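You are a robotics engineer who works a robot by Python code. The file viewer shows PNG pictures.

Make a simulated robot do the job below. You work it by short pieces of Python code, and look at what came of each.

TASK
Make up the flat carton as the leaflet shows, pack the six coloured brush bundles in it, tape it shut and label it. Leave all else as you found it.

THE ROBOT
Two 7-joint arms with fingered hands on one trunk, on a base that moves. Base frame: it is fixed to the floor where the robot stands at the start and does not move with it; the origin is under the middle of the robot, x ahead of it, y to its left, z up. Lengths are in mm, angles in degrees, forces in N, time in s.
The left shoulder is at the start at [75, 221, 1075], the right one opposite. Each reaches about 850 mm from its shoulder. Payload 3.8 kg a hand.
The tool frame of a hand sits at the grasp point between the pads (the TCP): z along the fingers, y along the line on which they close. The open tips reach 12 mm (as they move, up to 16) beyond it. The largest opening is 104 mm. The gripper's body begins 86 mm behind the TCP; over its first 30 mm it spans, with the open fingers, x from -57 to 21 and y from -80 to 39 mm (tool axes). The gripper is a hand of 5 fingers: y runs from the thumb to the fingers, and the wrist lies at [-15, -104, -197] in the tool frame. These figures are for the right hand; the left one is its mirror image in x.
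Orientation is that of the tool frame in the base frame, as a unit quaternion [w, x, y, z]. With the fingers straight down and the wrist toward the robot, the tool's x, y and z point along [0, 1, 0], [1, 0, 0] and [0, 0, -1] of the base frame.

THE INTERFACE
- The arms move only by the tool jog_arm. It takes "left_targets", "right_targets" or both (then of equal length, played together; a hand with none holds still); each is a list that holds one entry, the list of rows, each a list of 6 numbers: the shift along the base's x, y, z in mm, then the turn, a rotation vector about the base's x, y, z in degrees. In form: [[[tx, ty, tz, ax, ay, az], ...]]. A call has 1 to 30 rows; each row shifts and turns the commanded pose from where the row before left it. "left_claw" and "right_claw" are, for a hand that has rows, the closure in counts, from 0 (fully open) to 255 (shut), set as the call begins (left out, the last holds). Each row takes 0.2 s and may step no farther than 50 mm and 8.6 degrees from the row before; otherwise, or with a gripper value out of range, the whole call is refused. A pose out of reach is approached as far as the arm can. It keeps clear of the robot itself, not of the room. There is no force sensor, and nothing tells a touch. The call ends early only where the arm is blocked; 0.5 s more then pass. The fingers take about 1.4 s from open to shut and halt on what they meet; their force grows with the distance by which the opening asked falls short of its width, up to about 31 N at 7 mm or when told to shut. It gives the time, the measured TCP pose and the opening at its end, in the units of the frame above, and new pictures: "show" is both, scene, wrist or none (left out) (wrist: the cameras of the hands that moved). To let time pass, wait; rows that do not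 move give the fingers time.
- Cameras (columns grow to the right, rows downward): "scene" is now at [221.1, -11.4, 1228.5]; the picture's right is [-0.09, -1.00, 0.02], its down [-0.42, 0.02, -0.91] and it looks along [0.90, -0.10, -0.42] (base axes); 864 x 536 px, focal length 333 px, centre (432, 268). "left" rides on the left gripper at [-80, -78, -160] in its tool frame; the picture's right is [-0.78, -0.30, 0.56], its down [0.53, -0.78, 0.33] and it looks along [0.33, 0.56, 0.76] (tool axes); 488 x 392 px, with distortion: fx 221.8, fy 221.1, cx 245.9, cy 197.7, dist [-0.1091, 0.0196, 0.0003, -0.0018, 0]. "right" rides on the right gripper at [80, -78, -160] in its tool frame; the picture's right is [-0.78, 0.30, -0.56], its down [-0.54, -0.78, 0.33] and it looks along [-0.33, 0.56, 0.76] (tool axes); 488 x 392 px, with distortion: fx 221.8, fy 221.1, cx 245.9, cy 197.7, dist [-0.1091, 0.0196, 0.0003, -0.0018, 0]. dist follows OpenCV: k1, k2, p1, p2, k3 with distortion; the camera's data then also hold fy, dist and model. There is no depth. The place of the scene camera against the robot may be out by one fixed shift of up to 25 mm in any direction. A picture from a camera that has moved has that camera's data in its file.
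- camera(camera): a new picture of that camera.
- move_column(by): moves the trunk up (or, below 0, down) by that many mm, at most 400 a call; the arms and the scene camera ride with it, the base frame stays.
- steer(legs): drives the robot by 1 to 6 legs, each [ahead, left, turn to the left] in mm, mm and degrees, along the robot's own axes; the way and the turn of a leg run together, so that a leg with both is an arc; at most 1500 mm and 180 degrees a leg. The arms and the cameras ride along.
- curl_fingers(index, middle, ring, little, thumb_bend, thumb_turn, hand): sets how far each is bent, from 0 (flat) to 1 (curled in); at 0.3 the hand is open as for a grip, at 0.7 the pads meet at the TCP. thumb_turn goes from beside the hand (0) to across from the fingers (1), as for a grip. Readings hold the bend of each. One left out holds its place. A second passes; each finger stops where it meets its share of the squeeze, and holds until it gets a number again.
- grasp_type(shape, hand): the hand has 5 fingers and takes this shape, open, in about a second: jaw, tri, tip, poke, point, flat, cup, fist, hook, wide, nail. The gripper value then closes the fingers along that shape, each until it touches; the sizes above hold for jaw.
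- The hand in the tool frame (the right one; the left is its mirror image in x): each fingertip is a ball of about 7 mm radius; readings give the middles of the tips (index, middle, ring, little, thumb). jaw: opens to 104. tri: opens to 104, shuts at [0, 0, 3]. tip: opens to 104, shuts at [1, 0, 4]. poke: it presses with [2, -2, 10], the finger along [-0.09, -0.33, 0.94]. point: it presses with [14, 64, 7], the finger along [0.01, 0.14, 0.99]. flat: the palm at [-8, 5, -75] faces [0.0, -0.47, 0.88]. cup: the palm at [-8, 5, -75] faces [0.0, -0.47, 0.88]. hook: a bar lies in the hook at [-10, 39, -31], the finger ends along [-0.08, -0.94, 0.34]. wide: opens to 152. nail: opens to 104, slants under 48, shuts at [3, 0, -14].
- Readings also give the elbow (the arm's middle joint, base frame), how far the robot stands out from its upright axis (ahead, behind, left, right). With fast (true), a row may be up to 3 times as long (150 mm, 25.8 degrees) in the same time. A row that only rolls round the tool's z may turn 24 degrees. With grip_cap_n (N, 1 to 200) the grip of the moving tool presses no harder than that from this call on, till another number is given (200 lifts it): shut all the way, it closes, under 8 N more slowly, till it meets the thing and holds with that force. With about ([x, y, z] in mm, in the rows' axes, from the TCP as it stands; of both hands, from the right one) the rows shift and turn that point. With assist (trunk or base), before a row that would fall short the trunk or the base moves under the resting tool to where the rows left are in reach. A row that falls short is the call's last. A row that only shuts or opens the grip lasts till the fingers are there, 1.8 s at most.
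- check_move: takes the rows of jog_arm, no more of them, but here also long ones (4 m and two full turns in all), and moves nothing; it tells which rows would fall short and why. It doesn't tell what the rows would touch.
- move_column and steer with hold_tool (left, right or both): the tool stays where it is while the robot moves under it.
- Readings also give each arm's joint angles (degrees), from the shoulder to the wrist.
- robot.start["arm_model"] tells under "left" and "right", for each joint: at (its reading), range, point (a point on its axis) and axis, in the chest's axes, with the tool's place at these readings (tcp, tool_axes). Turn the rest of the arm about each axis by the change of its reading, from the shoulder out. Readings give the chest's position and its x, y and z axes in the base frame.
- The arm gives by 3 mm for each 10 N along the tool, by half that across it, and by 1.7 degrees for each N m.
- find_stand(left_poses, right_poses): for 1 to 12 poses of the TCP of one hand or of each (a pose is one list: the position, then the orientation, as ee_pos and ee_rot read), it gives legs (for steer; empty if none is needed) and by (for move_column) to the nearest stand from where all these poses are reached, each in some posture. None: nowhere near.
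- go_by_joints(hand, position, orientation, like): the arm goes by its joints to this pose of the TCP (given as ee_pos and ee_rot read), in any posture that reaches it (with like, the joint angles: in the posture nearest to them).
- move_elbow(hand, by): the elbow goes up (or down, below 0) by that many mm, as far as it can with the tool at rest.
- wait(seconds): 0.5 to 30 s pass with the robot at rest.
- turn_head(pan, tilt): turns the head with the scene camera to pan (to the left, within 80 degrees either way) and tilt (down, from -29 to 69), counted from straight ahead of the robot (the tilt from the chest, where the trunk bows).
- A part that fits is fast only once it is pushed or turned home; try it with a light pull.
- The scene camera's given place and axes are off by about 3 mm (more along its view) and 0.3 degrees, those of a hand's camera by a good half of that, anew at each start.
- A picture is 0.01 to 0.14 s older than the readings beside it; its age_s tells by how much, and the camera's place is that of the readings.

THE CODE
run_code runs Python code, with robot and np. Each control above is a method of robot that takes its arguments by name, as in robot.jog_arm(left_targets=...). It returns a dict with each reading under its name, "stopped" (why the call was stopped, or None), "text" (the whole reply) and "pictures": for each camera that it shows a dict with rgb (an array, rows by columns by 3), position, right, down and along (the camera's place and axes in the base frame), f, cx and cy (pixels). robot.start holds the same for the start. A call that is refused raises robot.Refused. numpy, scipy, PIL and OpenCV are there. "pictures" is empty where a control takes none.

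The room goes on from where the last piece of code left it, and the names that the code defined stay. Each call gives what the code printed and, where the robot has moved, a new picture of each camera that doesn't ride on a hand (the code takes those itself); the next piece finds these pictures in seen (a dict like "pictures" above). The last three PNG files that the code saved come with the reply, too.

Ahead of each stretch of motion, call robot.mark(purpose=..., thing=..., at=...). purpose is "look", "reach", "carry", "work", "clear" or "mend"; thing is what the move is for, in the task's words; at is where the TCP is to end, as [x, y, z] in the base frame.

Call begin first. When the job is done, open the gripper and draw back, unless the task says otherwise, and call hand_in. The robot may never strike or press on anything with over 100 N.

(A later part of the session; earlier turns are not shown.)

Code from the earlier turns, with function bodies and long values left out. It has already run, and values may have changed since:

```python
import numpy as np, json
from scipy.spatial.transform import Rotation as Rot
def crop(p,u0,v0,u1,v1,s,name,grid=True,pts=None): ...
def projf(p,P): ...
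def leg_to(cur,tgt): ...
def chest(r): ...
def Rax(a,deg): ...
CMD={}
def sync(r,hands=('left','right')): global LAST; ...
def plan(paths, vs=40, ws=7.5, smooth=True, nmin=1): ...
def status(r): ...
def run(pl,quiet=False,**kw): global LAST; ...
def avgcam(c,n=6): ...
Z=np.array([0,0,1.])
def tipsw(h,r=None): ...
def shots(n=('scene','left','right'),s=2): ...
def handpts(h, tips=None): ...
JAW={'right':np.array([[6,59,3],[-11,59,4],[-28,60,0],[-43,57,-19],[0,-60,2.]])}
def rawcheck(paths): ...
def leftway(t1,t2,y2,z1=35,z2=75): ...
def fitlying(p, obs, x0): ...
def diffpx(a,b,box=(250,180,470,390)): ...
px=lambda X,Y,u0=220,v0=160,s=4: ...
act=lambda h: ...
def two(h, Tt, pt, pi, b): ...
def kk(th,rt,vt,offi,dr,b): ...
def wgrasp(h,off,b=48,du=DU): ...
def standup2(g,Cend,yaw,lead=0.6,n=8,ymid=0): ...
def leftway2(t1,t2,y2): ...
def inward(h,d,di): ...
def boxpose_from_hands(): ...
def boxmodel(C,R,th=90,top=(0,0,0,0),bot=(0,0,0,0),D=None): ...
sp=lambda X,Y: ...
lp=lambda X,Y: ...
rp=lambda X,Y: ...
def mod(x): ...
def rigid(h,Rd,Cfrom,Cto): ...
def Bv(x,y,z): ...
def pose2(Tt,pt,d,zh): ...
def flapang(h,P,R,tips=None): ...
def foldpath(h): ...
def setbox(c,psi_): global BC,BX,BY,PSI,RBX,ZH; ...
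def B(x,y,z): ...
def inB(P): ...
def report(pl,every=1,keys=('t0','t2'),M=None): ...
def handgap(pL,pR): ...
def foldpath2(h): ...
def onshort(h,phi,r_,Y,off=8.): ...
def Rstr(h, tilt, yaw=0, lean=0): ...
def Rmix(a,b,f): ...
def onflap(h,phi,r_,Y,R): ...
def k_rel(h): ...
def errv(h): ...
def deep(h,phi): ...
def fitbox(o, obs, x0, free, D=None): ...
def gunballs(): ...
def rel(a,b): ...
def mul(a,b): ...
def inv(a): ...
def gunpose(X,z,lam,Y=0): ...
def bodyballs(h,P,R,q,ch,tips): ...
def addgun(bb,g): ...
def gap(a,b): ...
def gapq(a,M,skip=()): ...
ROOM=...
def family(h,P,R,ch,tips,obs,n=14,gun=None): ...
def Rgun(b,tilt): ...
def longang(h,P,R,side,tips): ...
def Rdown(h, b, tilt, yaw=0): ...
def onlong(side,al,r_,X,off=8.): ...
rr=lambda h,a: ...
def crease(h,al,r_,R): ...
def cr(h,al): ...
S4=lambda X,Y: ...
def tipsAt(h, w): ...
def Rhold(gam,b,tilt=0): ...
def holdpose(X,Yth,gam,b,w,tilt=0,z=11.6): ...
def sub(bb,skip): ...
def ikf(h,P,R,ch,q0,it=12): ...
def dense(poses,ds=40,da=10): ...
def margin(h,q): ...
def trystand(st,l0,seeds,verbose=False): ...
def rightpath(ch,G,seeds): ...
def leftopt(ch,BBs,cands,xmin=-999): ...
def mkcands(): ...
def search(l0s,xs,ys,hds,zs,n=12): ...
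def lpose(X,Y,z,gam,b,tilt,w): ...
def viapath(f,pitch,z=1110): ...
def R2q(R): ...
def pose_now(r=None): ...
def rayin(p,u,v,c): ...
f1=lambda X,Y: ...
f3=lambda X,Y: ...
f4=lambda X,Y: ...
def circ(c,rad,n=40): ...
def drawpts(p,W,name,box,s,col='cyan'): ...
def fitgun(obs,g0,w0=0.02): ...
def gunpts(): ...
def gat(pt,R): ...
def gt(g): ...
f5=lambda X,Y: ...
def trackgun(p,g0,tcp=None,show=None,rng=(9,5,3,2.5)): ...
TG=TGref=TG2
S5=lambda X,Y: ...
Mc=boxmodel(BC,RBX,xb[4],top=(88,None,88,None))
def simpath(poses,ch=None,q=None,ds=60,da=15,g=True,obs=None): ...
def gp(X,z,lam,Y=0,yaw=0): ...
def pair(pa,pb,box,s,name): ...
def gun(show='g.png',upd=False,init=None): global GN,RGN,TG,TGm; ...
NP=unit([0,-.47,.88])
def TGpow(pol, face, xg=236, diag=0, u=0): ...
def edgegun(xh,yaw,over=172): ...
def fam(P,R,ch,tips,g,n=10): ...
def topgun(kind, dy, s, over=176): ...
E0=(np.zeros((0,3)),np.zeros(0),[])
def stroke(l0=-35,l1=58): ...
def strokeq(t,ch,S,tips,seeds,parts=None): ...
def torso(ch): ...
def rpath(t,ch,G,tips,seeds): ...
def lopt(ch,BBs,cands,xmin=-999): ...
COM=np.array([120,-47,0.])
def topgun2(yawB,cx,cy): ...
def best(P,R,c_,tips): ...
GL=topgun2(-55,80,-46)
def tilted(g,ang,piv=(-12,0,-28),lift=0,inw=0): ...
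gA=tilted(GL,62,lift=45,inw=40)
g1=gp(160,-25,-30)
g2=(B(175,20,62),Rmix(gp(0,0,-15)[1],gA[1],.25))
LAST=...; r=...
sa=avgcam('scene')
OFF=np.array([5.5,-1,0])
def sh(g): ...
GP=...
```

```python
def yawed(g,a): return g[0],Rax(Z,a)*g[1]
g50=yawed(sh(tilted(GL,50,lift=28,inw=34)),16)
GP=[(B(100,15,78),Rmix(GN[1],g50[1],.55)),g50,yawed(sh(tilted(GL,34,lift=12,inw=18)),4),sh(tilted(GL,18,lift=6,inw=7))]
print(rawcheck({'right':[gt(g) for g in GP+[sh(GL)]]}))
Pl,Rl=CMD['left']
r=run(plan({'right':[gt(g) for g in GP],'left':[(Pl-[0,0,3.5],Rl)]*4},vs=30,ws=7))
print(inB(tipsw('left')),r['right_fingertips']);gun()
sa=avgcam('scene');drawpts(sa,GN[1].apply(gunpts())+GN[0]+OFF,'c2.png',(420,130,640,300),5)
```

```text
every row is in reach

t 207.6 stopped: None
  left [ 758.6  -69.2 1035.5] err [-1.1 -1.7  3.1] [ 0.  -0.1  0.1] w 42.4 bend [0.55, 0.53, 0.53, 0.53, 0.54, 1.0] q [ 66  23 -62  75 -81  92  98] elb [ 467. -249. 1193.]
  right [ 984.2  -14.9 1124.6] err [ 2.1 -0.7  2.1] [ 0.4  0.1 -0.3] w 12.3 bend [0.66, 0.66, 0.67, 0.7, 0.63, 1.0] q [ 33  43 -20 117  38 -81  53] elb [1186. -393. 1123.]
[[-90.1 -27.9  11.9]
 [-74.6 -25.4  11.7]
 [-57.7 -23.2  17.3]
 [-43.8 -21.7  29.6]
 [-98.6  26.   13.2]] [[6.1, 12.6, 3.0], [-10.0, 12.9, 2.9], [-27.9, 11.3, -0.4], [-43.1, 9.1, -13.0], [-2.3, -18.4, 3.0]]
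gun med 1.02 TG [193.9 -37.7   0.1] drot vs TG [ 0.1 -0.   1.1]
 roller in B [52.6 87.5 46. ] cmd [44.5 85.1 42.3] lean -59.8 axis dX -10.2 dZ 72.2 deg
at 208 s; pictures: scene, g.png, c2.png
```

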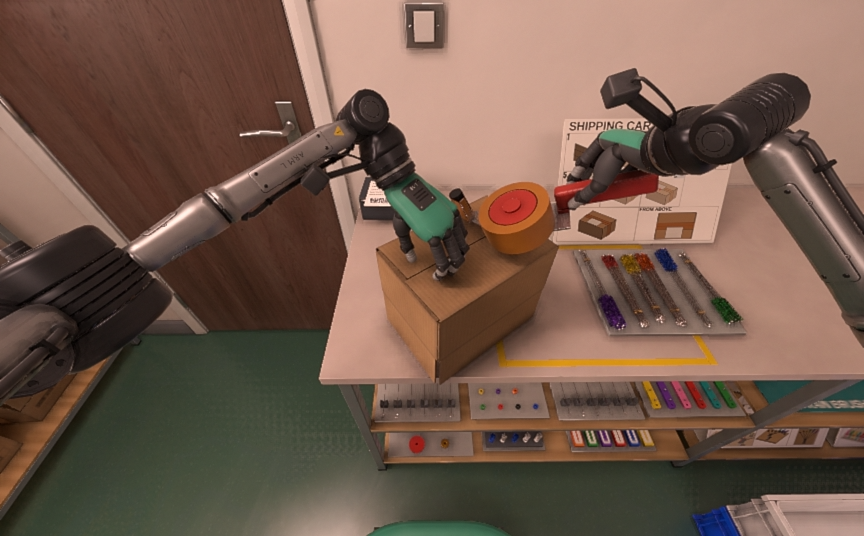

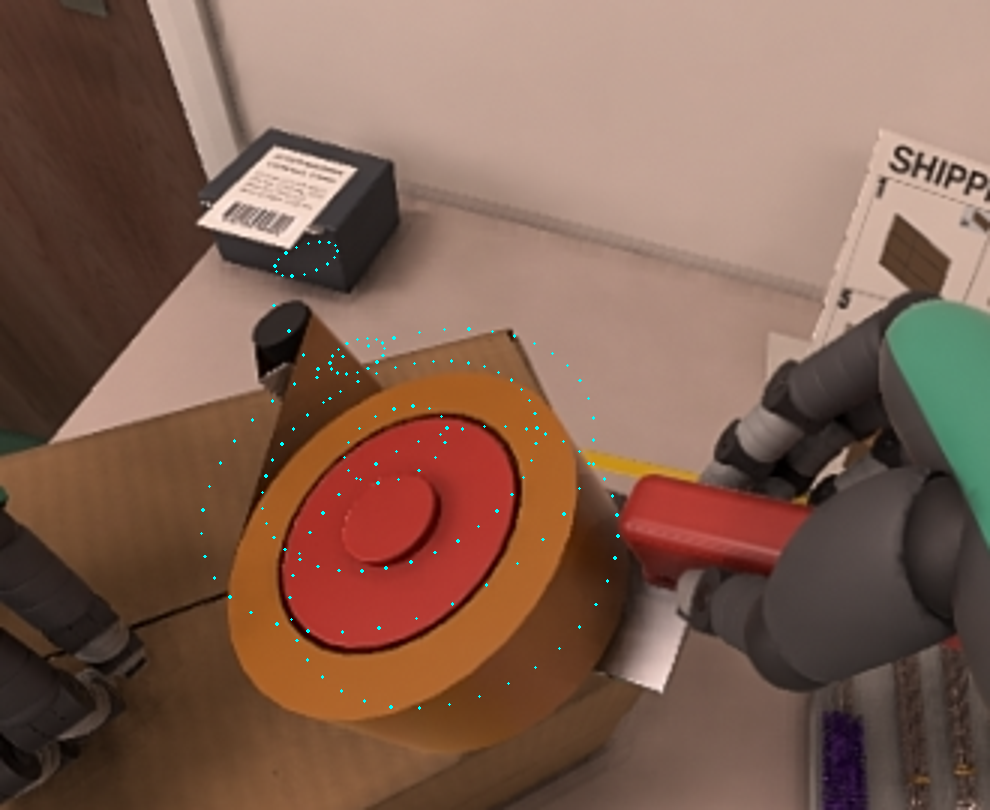

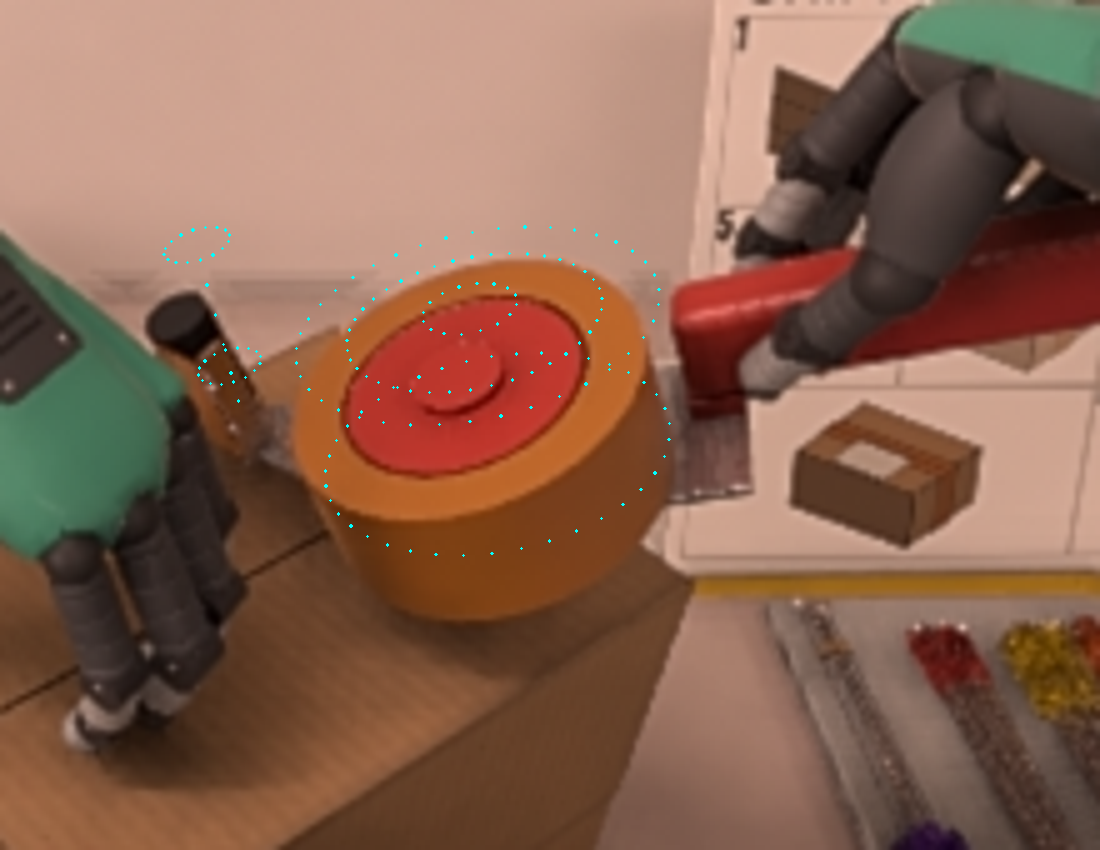

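```python
fr=lambda X,Y:px(X,Y,0,60,3);fs=lambda X,Y:px(X,Y,420,130,5)
G3=fitgun([('roller',RGN,*fr(283,326)),('hub',RGN,*fr(390,519)),('plate',RGN,*fr(663,691)),('blade',RGN,*fr(260,378)),(np.array([192,-36,-1.]),RGN,*projf(RGN,act('right')[0][None])[0])],GN,np.array([.02,.02,.02,.03,.03,.03]))
TGm=rel(G3,act('right'));gun(upd=True)
Gs,med=trackgun(sa,GN,None,None,(5,3,2));print(med,Gs[0]-GN[0],np.degrees((Gs[1]*GN[1].inv()).as_rotvec()))
drawpts(sa,GN[1].apply(gunpts())+GN[0],'c2.png',(420,130,640,300),5)
print('axes z',GN[1].as_matrix()[2],'yaw',np.degrees(np.arctan2(*GN[1].apply([1,0,0])[1::-1])),'com',inB(GN[0]+GN[1].apply(COM)))
print('tips in gun',GN[1].inv().apply(tipsw('right')-GN[0]))
```

```text
gun fit dx [  0.6 -17.6 -16.    5.5 -10.    7. ] res 2.05
gun med 0.34 TG [192.1 -33.3   0.3] drot vs TG [-9.3  6.3 -3.2]
 roller in B [41.5 73.1 30. ] cmd [44.5 85.1 42.3] lean -53.3 axis dX -21.5 dZ 64.3 deg
0.2529896755922435 [ 2.5  3.7 -1.9] [ 0.8 -0.8 -0.5]
axes z [0.4 0.1 0.9] yaw -17.135669116338796 com [[ 72.9 -44.3  73. ]]
tips in gun [[185.6 -20.7   2.1]
 [197.1 -20.6  -9.2]
 [212.  -22.4 -19.5]
 [231.7 -24.5 -21.3]
 [191.8 -51.8  -2.9]]
at 208 s; pictures: g.png, c2.png
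```

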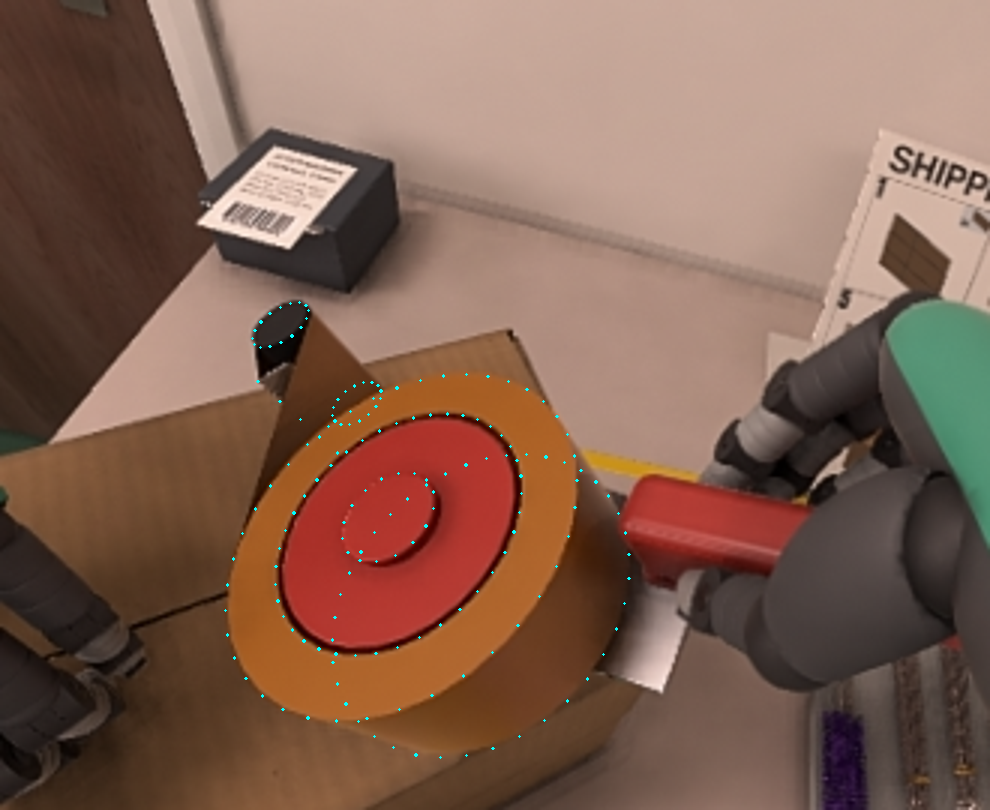

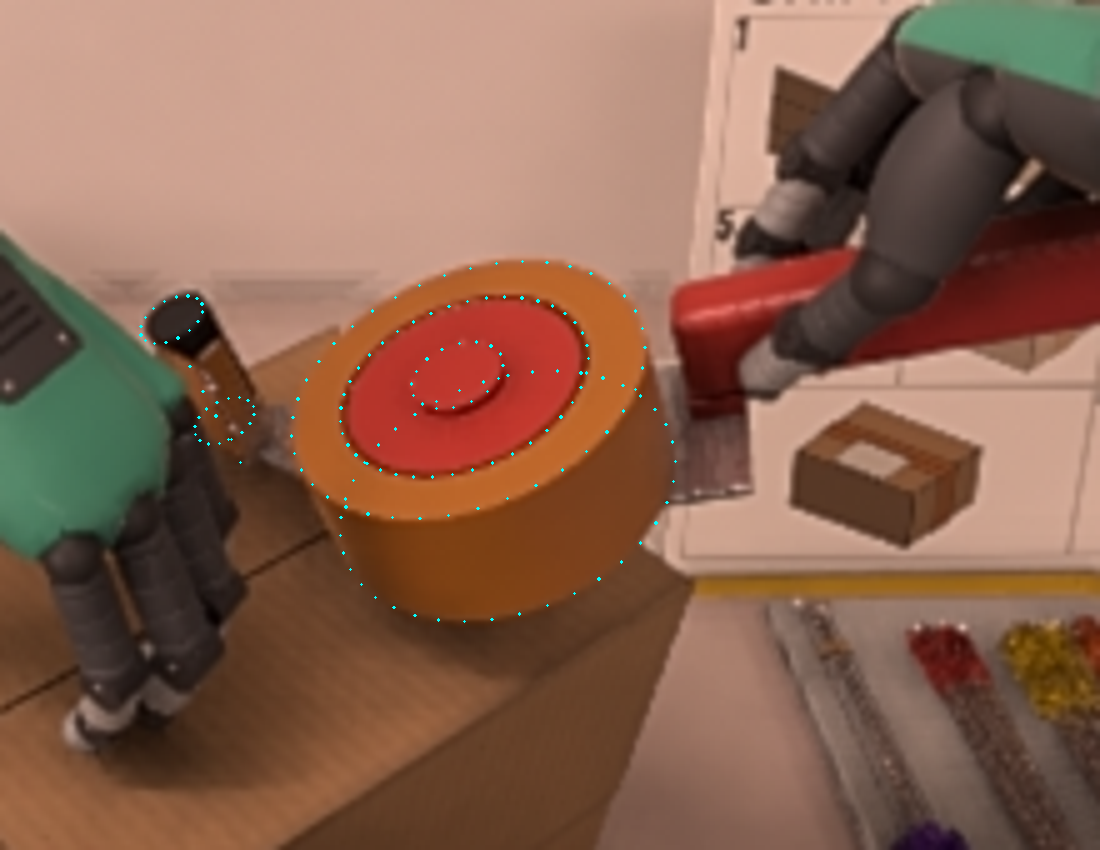

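```python
OFF=np.array([2.5,3,0]);bias=errv('right')
GL=topgun2(-54,79,-45)
def gtb(g): P,R=gt(sh(g));return P-bias,R
gm=((GN[0]+OFF+GL[0])/2+[0,0,1.5],Rmix(GN[1],GL[1],.5))
path=[gtb(gm),gtb(GL)];print(rawcheck({'right':path}))
r=run(plan({'right':path},vs=12,ws=3))
gun();print('axes z',GN[1].as_matrix()[2],'com',inB(GN[0]+OFF+GN[1].apply(COM)),r['right_fingertips'])
sa=avgcam('scene');drawpts(sa,GN[1].apply(gunpts())+GN[0]+OFF,'c2.png',(420,150,660,320),5)
```

```text
every row is in reach

t 209.9 stopped: None
  left [ 759.8  -68.1 1035.3] err [ 0.1 -0.6  2.9] [-0.1 -0.2  0.1] w 42.4 bend [0.55, 0.53, 0.53, 0.53, 0.54, 1.0] q [ 67  23 -62  75 -81  92  98] elb [ 468. -249. 1192.]
  right [ 994.6  -18.8 1053.6] err [ 2.7 -0.7  1.7] [-0.   0.2 -0.1] w 12.0 bend [0.65, 0.66, 0.68, 0.71, 0.63, 1.0] q [ 11  41  -6 112  52 -58  52] elb [1184. -464. 1084.]
gun med 0.36 TG [192.2 -35.4   0.4] drot vs TG [1.4 0.2 1.3]
 roller in B [49.  81.6 32.3] cmd [41.4 80.5 31.9] lean -89.9 axis dX 1.2 dZ 88.5 deg
axes z [ 0. -0.  1.] com [[ 82.4 -42.9  33.7]] [[5.1, 13.1, 4.3], [-10.0, 12.9, 2.9], [-26.5, 10.8, 0.9], [-42.2, 8.2, -12.9], [-0.9, -17.0, 3.0]]
at 210 s; pictures: scene, g.png, c2.png
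```

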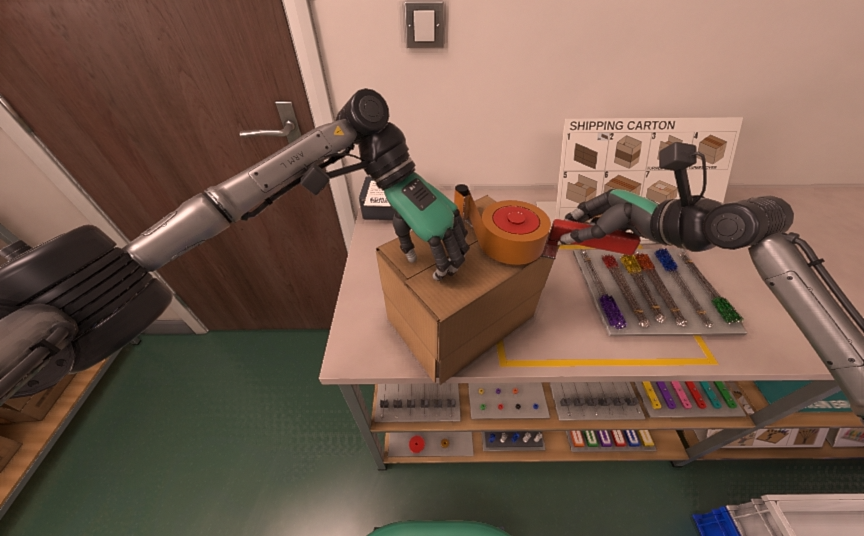

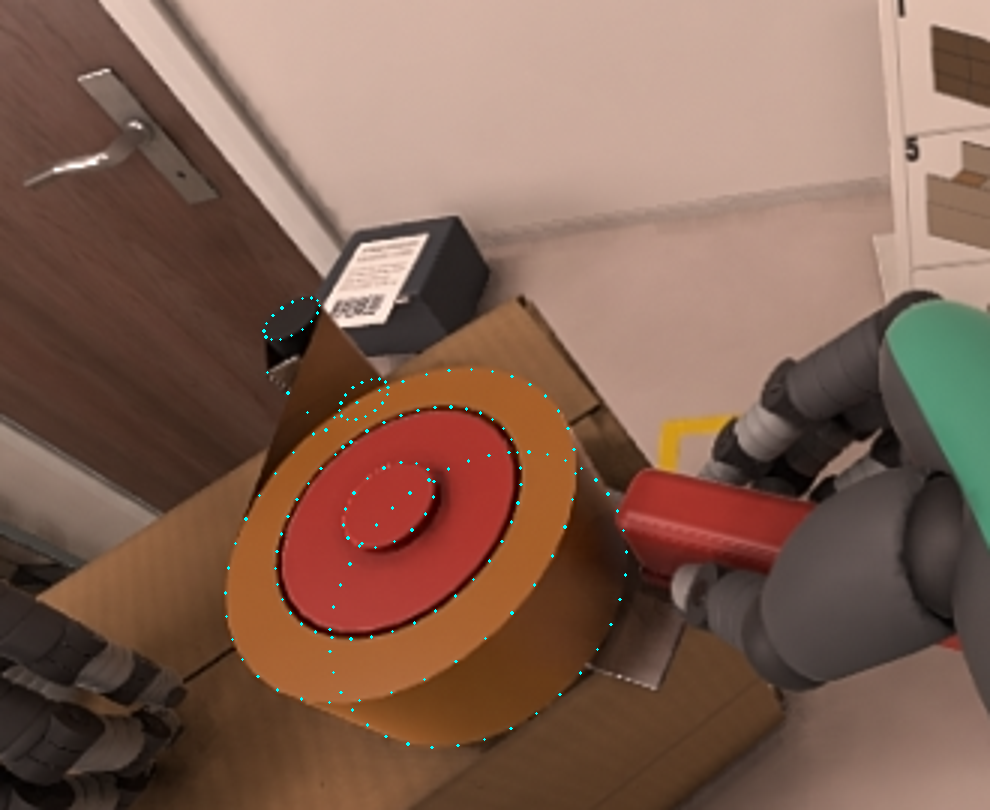

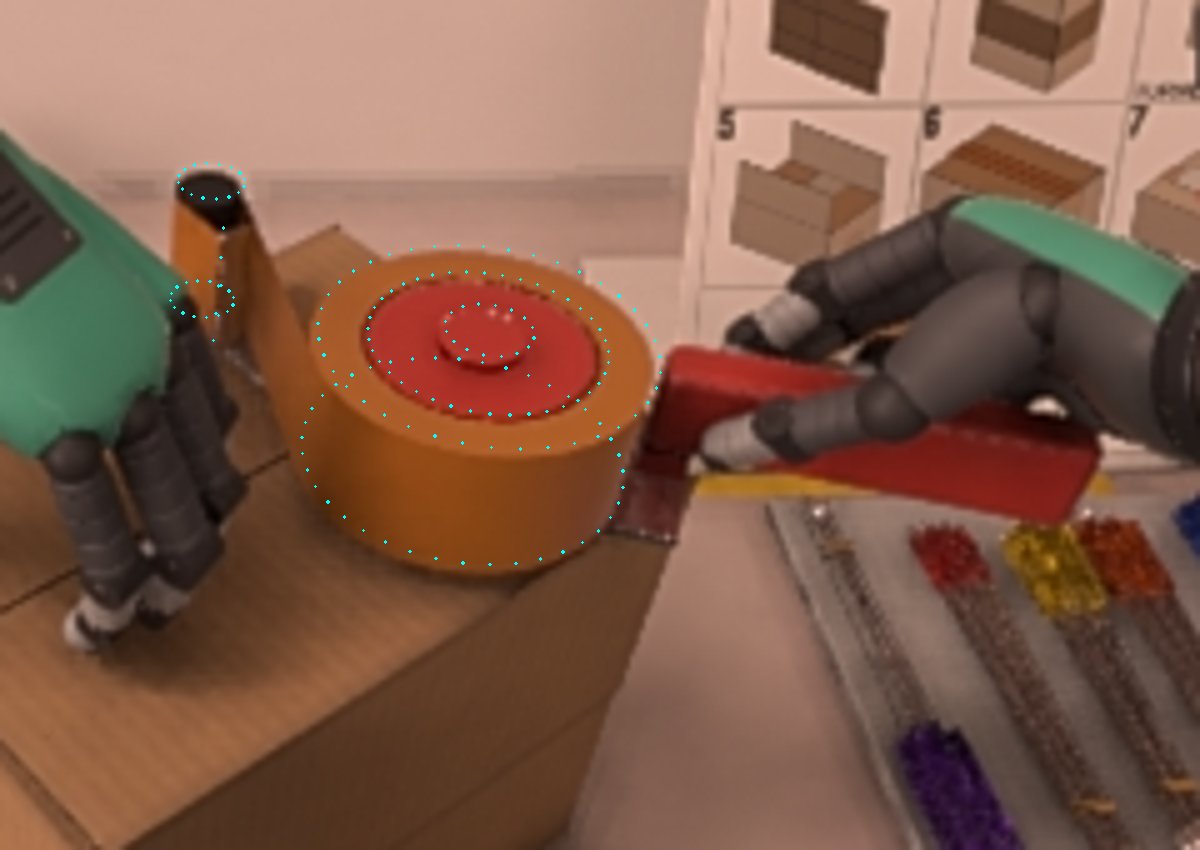

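```python
r=run({'right':[CMD['right']]*2},right_claw=150,quiet=True);status(r)
sa=avgcam('scene');Gs,med=trackgun(sa,(GN[0]+OFF,GN[1]),None,None,(5,3,2));print('scene',med,inB(Gs[0]),Gs[1].as_matrix()[2])
RGN=avgcam('right');Gr,med=trackgun(RGN,GN,None,'g.png',(6,4,2.5));print('hand',med,inB(Gr[0]),Gr[1].as_matrix()[2],[np.degrees(np.arctan2(*g[1].apply([1,0,0])[1::-1])) for g in(Gs,Gr)])
crop(sa,490,170,690,290,7,'c1.png')
```

```text
t 212.0 stopped: None
  left [ 759.8  -68.2 1035.1] err [ 0.1 -0.7  2.7] [-0.  -0.3 -0. ] w 42.4 bend [0.55, 0.53, 0.53, 0.53, 0.54, 1.0] q [ 66  23 -62  75 -81  92  98] elb [ 464. -250. 1190.]
  right [ 994.3  -17.9 1051.1] err [ 2.4  0.2 -0.8] [-0.2  0.1 -0.1] w 43.9 bend [0.54, 0.54, 0.53, 0.54, 0.52, 1.0] q [ 11  41  -6 112  52 -58  52] elb [1183. -464. 1083.]
scene 0.2560567038863879 [[53.  84.2 27. ]] [ 0. -0.  1.]
hand 0.473073889056264 [[48.4 82.3 33.1]] [-0. -0.  1.] [np.float64(-20.421239892334857), np.float64(-19.86968781512618)]
at 212 s; pictures: scene, g.png, c1.png
```

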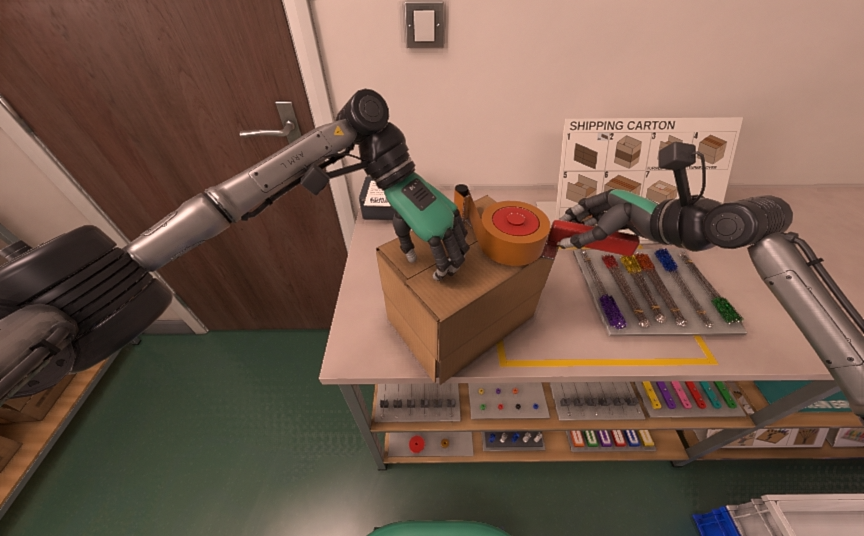

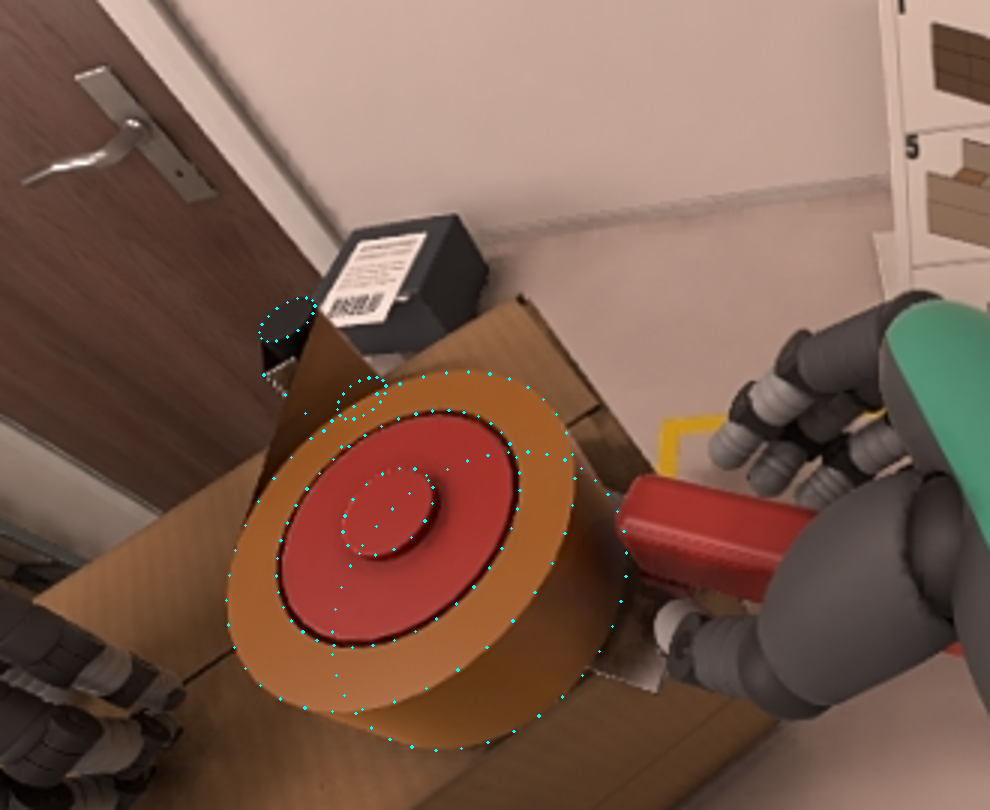

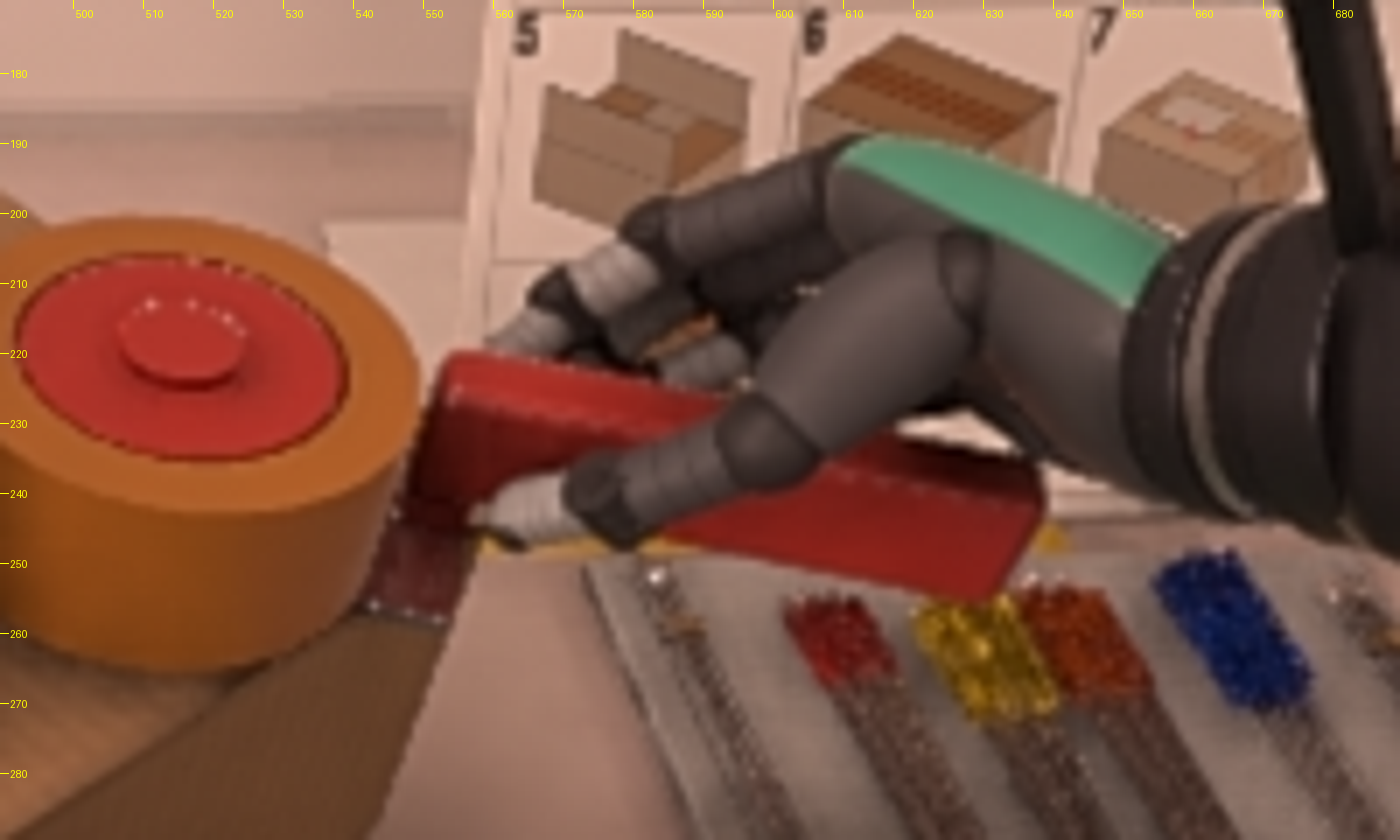

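```python
GT=(Gr[0].copy(),Rax(Z,-20.0))
tp=TGpow(1,[0,-1,0],xg=243);t0_=rel(GT,act('right'))
def tmix(f,bump):
    R=Rmix(t0_[1],tp[1],f);e=np.array([275,-35,0.])
    a=t0_[1].inv().apply(e-t0_[0]);b=tp[1].inv().apply(e-tp[0]);return e-R.apply(a+(b-a)*f+NP*bump),R
def hcheck(t,tips):
    c,rad,nm=handpts('right',tips);w=t[1].apply(c)+t[0]
    d=np.abs(w-[230,-35.5,0])-[64,11,15];dist=np.linalg.norm(np.maximum(d,0),axis=1)+np.minimum(d.max(1),0)-rad
    o_={}
    for n in dict.fromkeys(nm): o_[n]=int(round(min(dist[i] for i,x in enumerate(nm) if x==n)))
    return {k:v for k,v in o_.items() if v<25}
ch=chest(LAST);q=np.array(LAST['right_joint angles']);bL=bodyballs('left',*act('left'),LAST['left_joint angles'],ch,None);gb=sub(addgun(E0,GT),['handle'])
SEQ=[(0,0),(.12,10),(.25,16),(.5,20),(.75,20),(1,14),(1,0)]
for f,bp in SEQ:
    t=tmix(f,bp);P,R=mul(GT,t);q,e=ikf('right',P,R,ch,q,40);bb=bodyballs('right',P,R,q,ch,JAW['right'])
    print(f,q.round(),round(e,1),hcheck(t,JAW['right']),gap(bb,gb),gapq(bb,{**Mc,**ROOM}))
print(rawcheck({'right':[mul(GT,tmix(*s)) for s in SEQ[1:]]}))
```

```text
0 [ 11.  41.  -6. 111.  52. -58.  52.] 0.0 {'f1': 16, 'f2': 4, 'f3': -7, 'palm': 2} (26, 'th', 'plate') (39, 'th', 't0')
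0.12 [ 19.  42. -10. 107.  57. -67.  51.] 0.1 {'f1': 20, 'f2': 10, 'f3': 1, 'palm': 7} (33, 'th', 'plate') (42, 'f0', 'w1')
0.25 [ 27.  43. -15. 101.  61. -77.  50.] 0.1 {'f1': 22, 'f2': 14, 'f3': 6, 'palm': 10} (32, 'f0', 'plate') (36, 'f0', 'w1')
0.5 [ 41.  39. -25.  87.  64. -93.  46.] 0.0 {'f0': 24, 'f1': 22, 'f2': 17, 'f3': 12, 'palm': 12} (28, 'f0', 'plate') (26, 'f0', 'w1')
0.75 [  53.   34.  -34.   71.   65. -107.   42.] 0.0 {'f0': 18, 'f1': 17, 'f2': 14, 'f3': 11, 'palm': 11} (31, 'f0', 'plate') (13, 'f0', 'w0')
1 [  73.   34.  -71.   55.   88. -108.   39.] 0.1 {'f0': 2, 'f1': 3, 'f2': 2, 'f3': 1, 'th': 20, 'palm': 6} (27, 'f0', 'plate') (23, 'f0', 'w0')
1 [  72.   36.  -70.   61.   89. -108.   43.] 0.0 {'f0': -11, 'f1': -7, 'f2': -11, 'f3': -10, 'th': 19, 'palm': -8} (26, 'f0', 'plate') (19, 'f0', 'w0')
every row is in reach
at 212 s; pictures: scene
```

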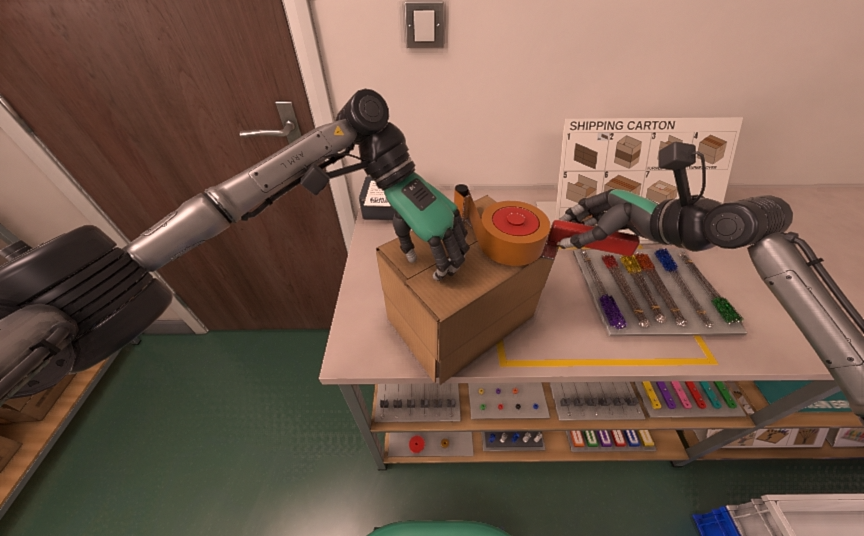

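```python
robot.mark(purpose='reach',thing='tape gun',at=[float(v) for v in mul(GT,tp)[0]])
r=run(plan({'right':[mul(GT,tmix(*s)) for s in SEQ[1:-1]]},vs=25,ws=6.5),right_claw=0)
o=shots(('scene','right'));crop(o['scene'],470,110,730,330,5,'c1.png')
print(rel(GT,act('right'))[0],tmix(1,14)[0])
```

```text
t 215.0 stopped: None
  left [ 759.7  -68.3 1035. ] err [ 0.  -0.8  2.6] [-0.  -0.3 -0. ] w 42.4 bend [0.55, 0.53, 0.53, 0.53, 0.54, 1.0] q [ 66  23 -62  75 -81  92  98] elb [ 469. -250. 1195.]
  right [1015.2  -74.5 1020.6] err [ 2.2 -1.7 -1.3] [-0.4 -0.3 -0.3] w 99.0 bend [0.3, 0.3, 0.3, 0.3, 0.33, 0.97] q [  64   30  -52   55   73 -115   38] elb [1122. -282. 1193.]
[231.6 -80.3 -32.2] [229.  -79.5 -30.9]
at 215 s; pictures: scene, s.png, r.png, c1.png
```

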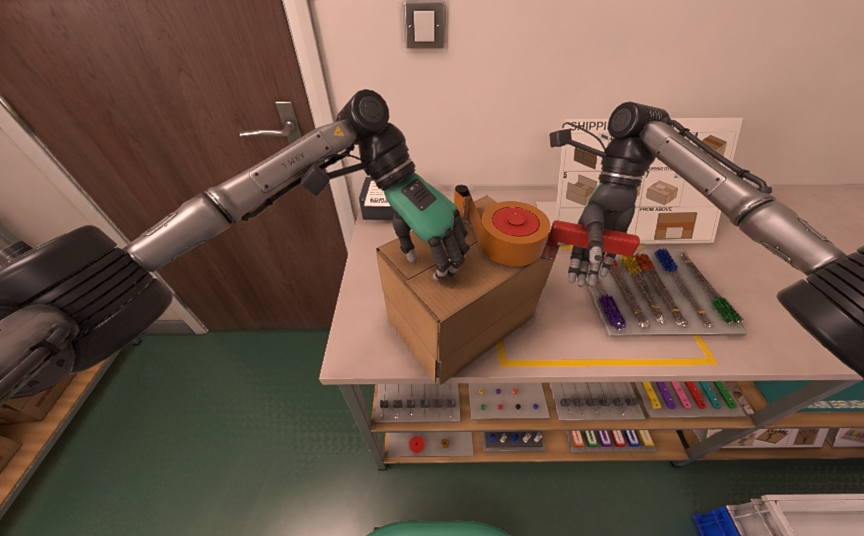

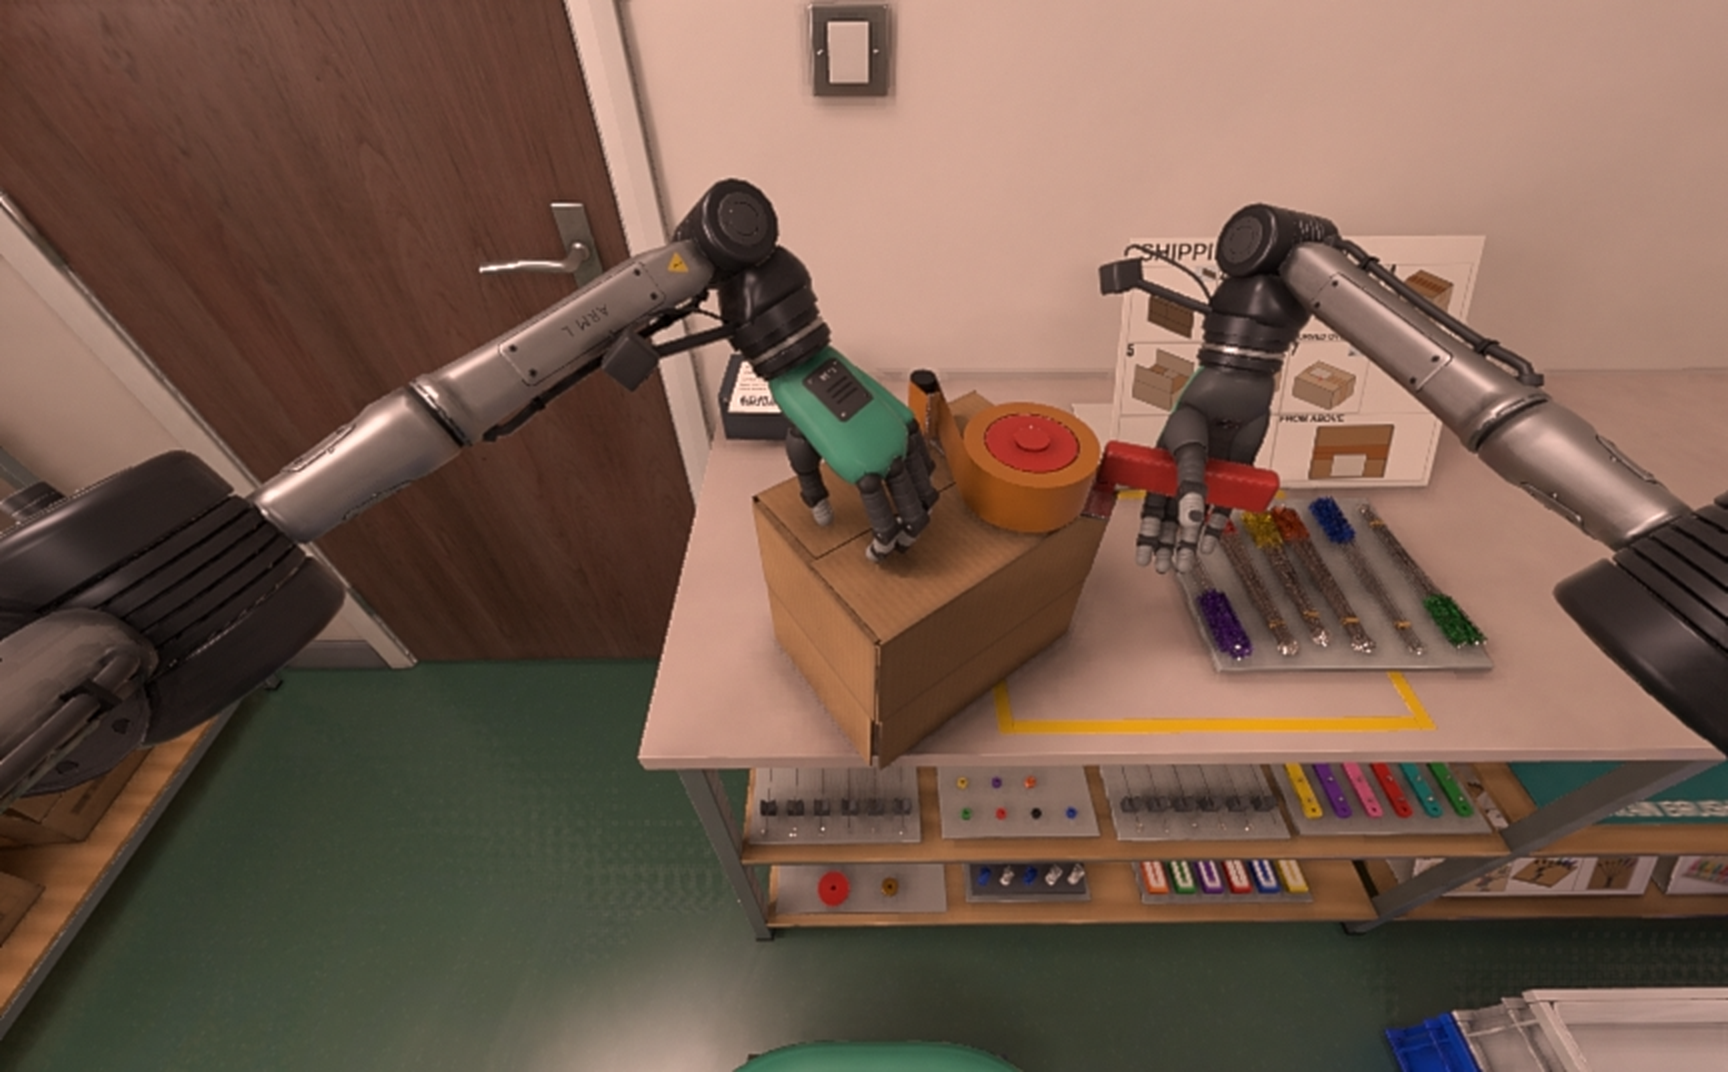

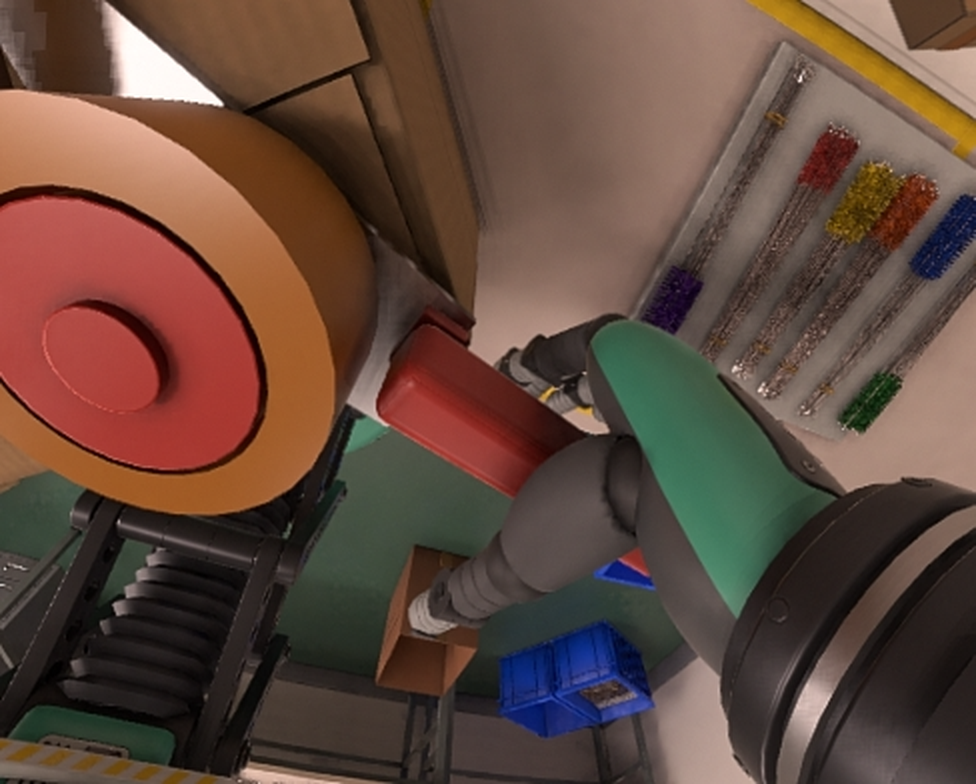

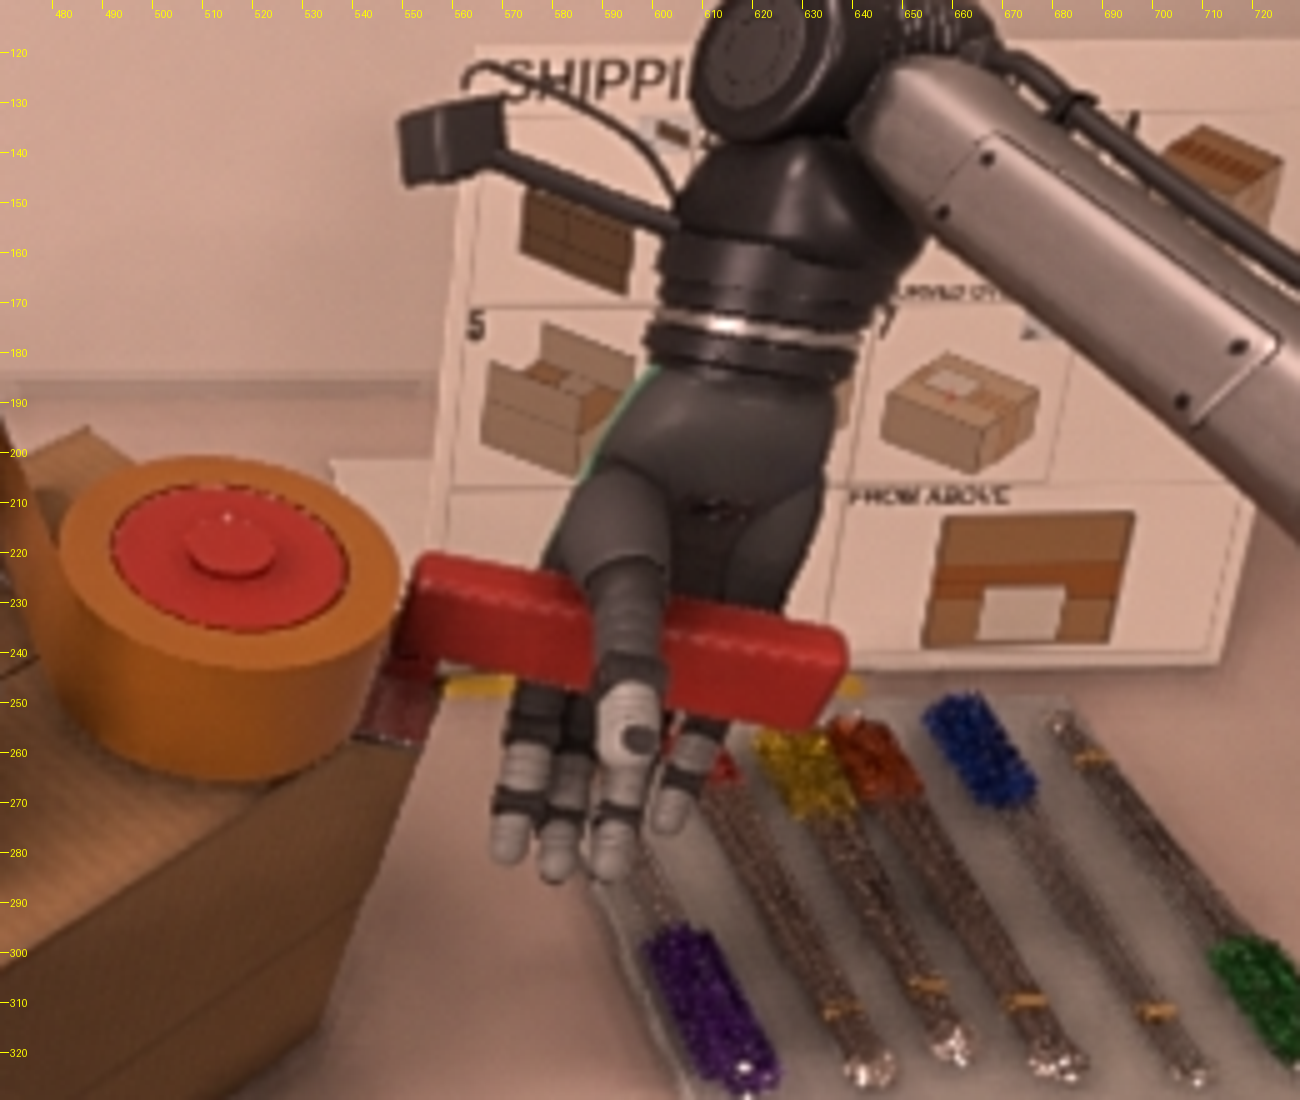

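```python
tp=TGpow(1,[0,-1,0],xg=238);bias=errv('right')
P,R=mul(GT,(tp[0]+[0,3,0],tp[1]))
r=run(plan({'right':[(P-bias,R)]},vs=7))
r=robot.curl_fingers(index=.8,middle=.8,ring=.8,little=.8,hand='right');LAST=r;status(r);print(r['right_fingertips'])
print('tips in gun',GT[1].inv().apply(tipsw('right')-GT[0]))
o=shots(('scene','right'));crop(o['scene'],470,150,700,310,6,'c1.png')
```

```text
t 215.7 stopped: None
  left [ 759.7  -68.2 1035. ] err [ 0.  -0.7  2.6] [-0.  -0.3 -0. ] w 42.4 bend [0.55, 0.53, 0.53, 0.53, 0.54, 1.0] q [ 67  23 -62  75 -81  92  98] elb [ 470. -250. 1192.]
  right [1003.3  -80.3 1021.3] err [ 1.  -0.5 -1.8] [-0.  -0.4 -0.2] w 99.0 bend [0.3, 0.3, 0.3, 0.3, 0.33, 0.97] q [  64   32  -54   59   76 -115   42] elb [1132. -289. 1192.]
t 217.0 stopped: None
  left [ 759.7  -68.2 1035. ] err [ 0.  -0.7  2.6] [-0.  -0.3 -0. ] w 42.4 bend [0.55, 0.53, 0.53, 0.53, 0.54, 1.0] q [ 67  23 -62  75 -81  92  98] elb [ 470. -250. 1192.]
  right [1003.7  -80.4 1021.3] err [ 1.4 -0.6 -1.8] [-0.3 -0.2 -0.1] w 52.8 bend [0.67, 0.74, 0.73, 0.71, 0.33, 0.97] q [  64   32  -54   59   76 -115   42] elb [1132. -289. 1192.]
[[5.8, 8.1, 5.1], [-11.2, 3.5, -6.7], [-26.8, 3.6, -7.1], [-43.4, 5.8, -12.8], [0.1, -59.9, 1.5]]
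tips in gun [[ 217.1  -90.5  -41.1]
 [ 234.1  -82.3  -31.4]
 [ 249.7  -81.9  -31.2]
 [ 266.3  -75.9  -30.4]
 [ 222.4 -119.2   20.7]]
at 217 s; pictures: scene, s.png, r.png, c1.png
```

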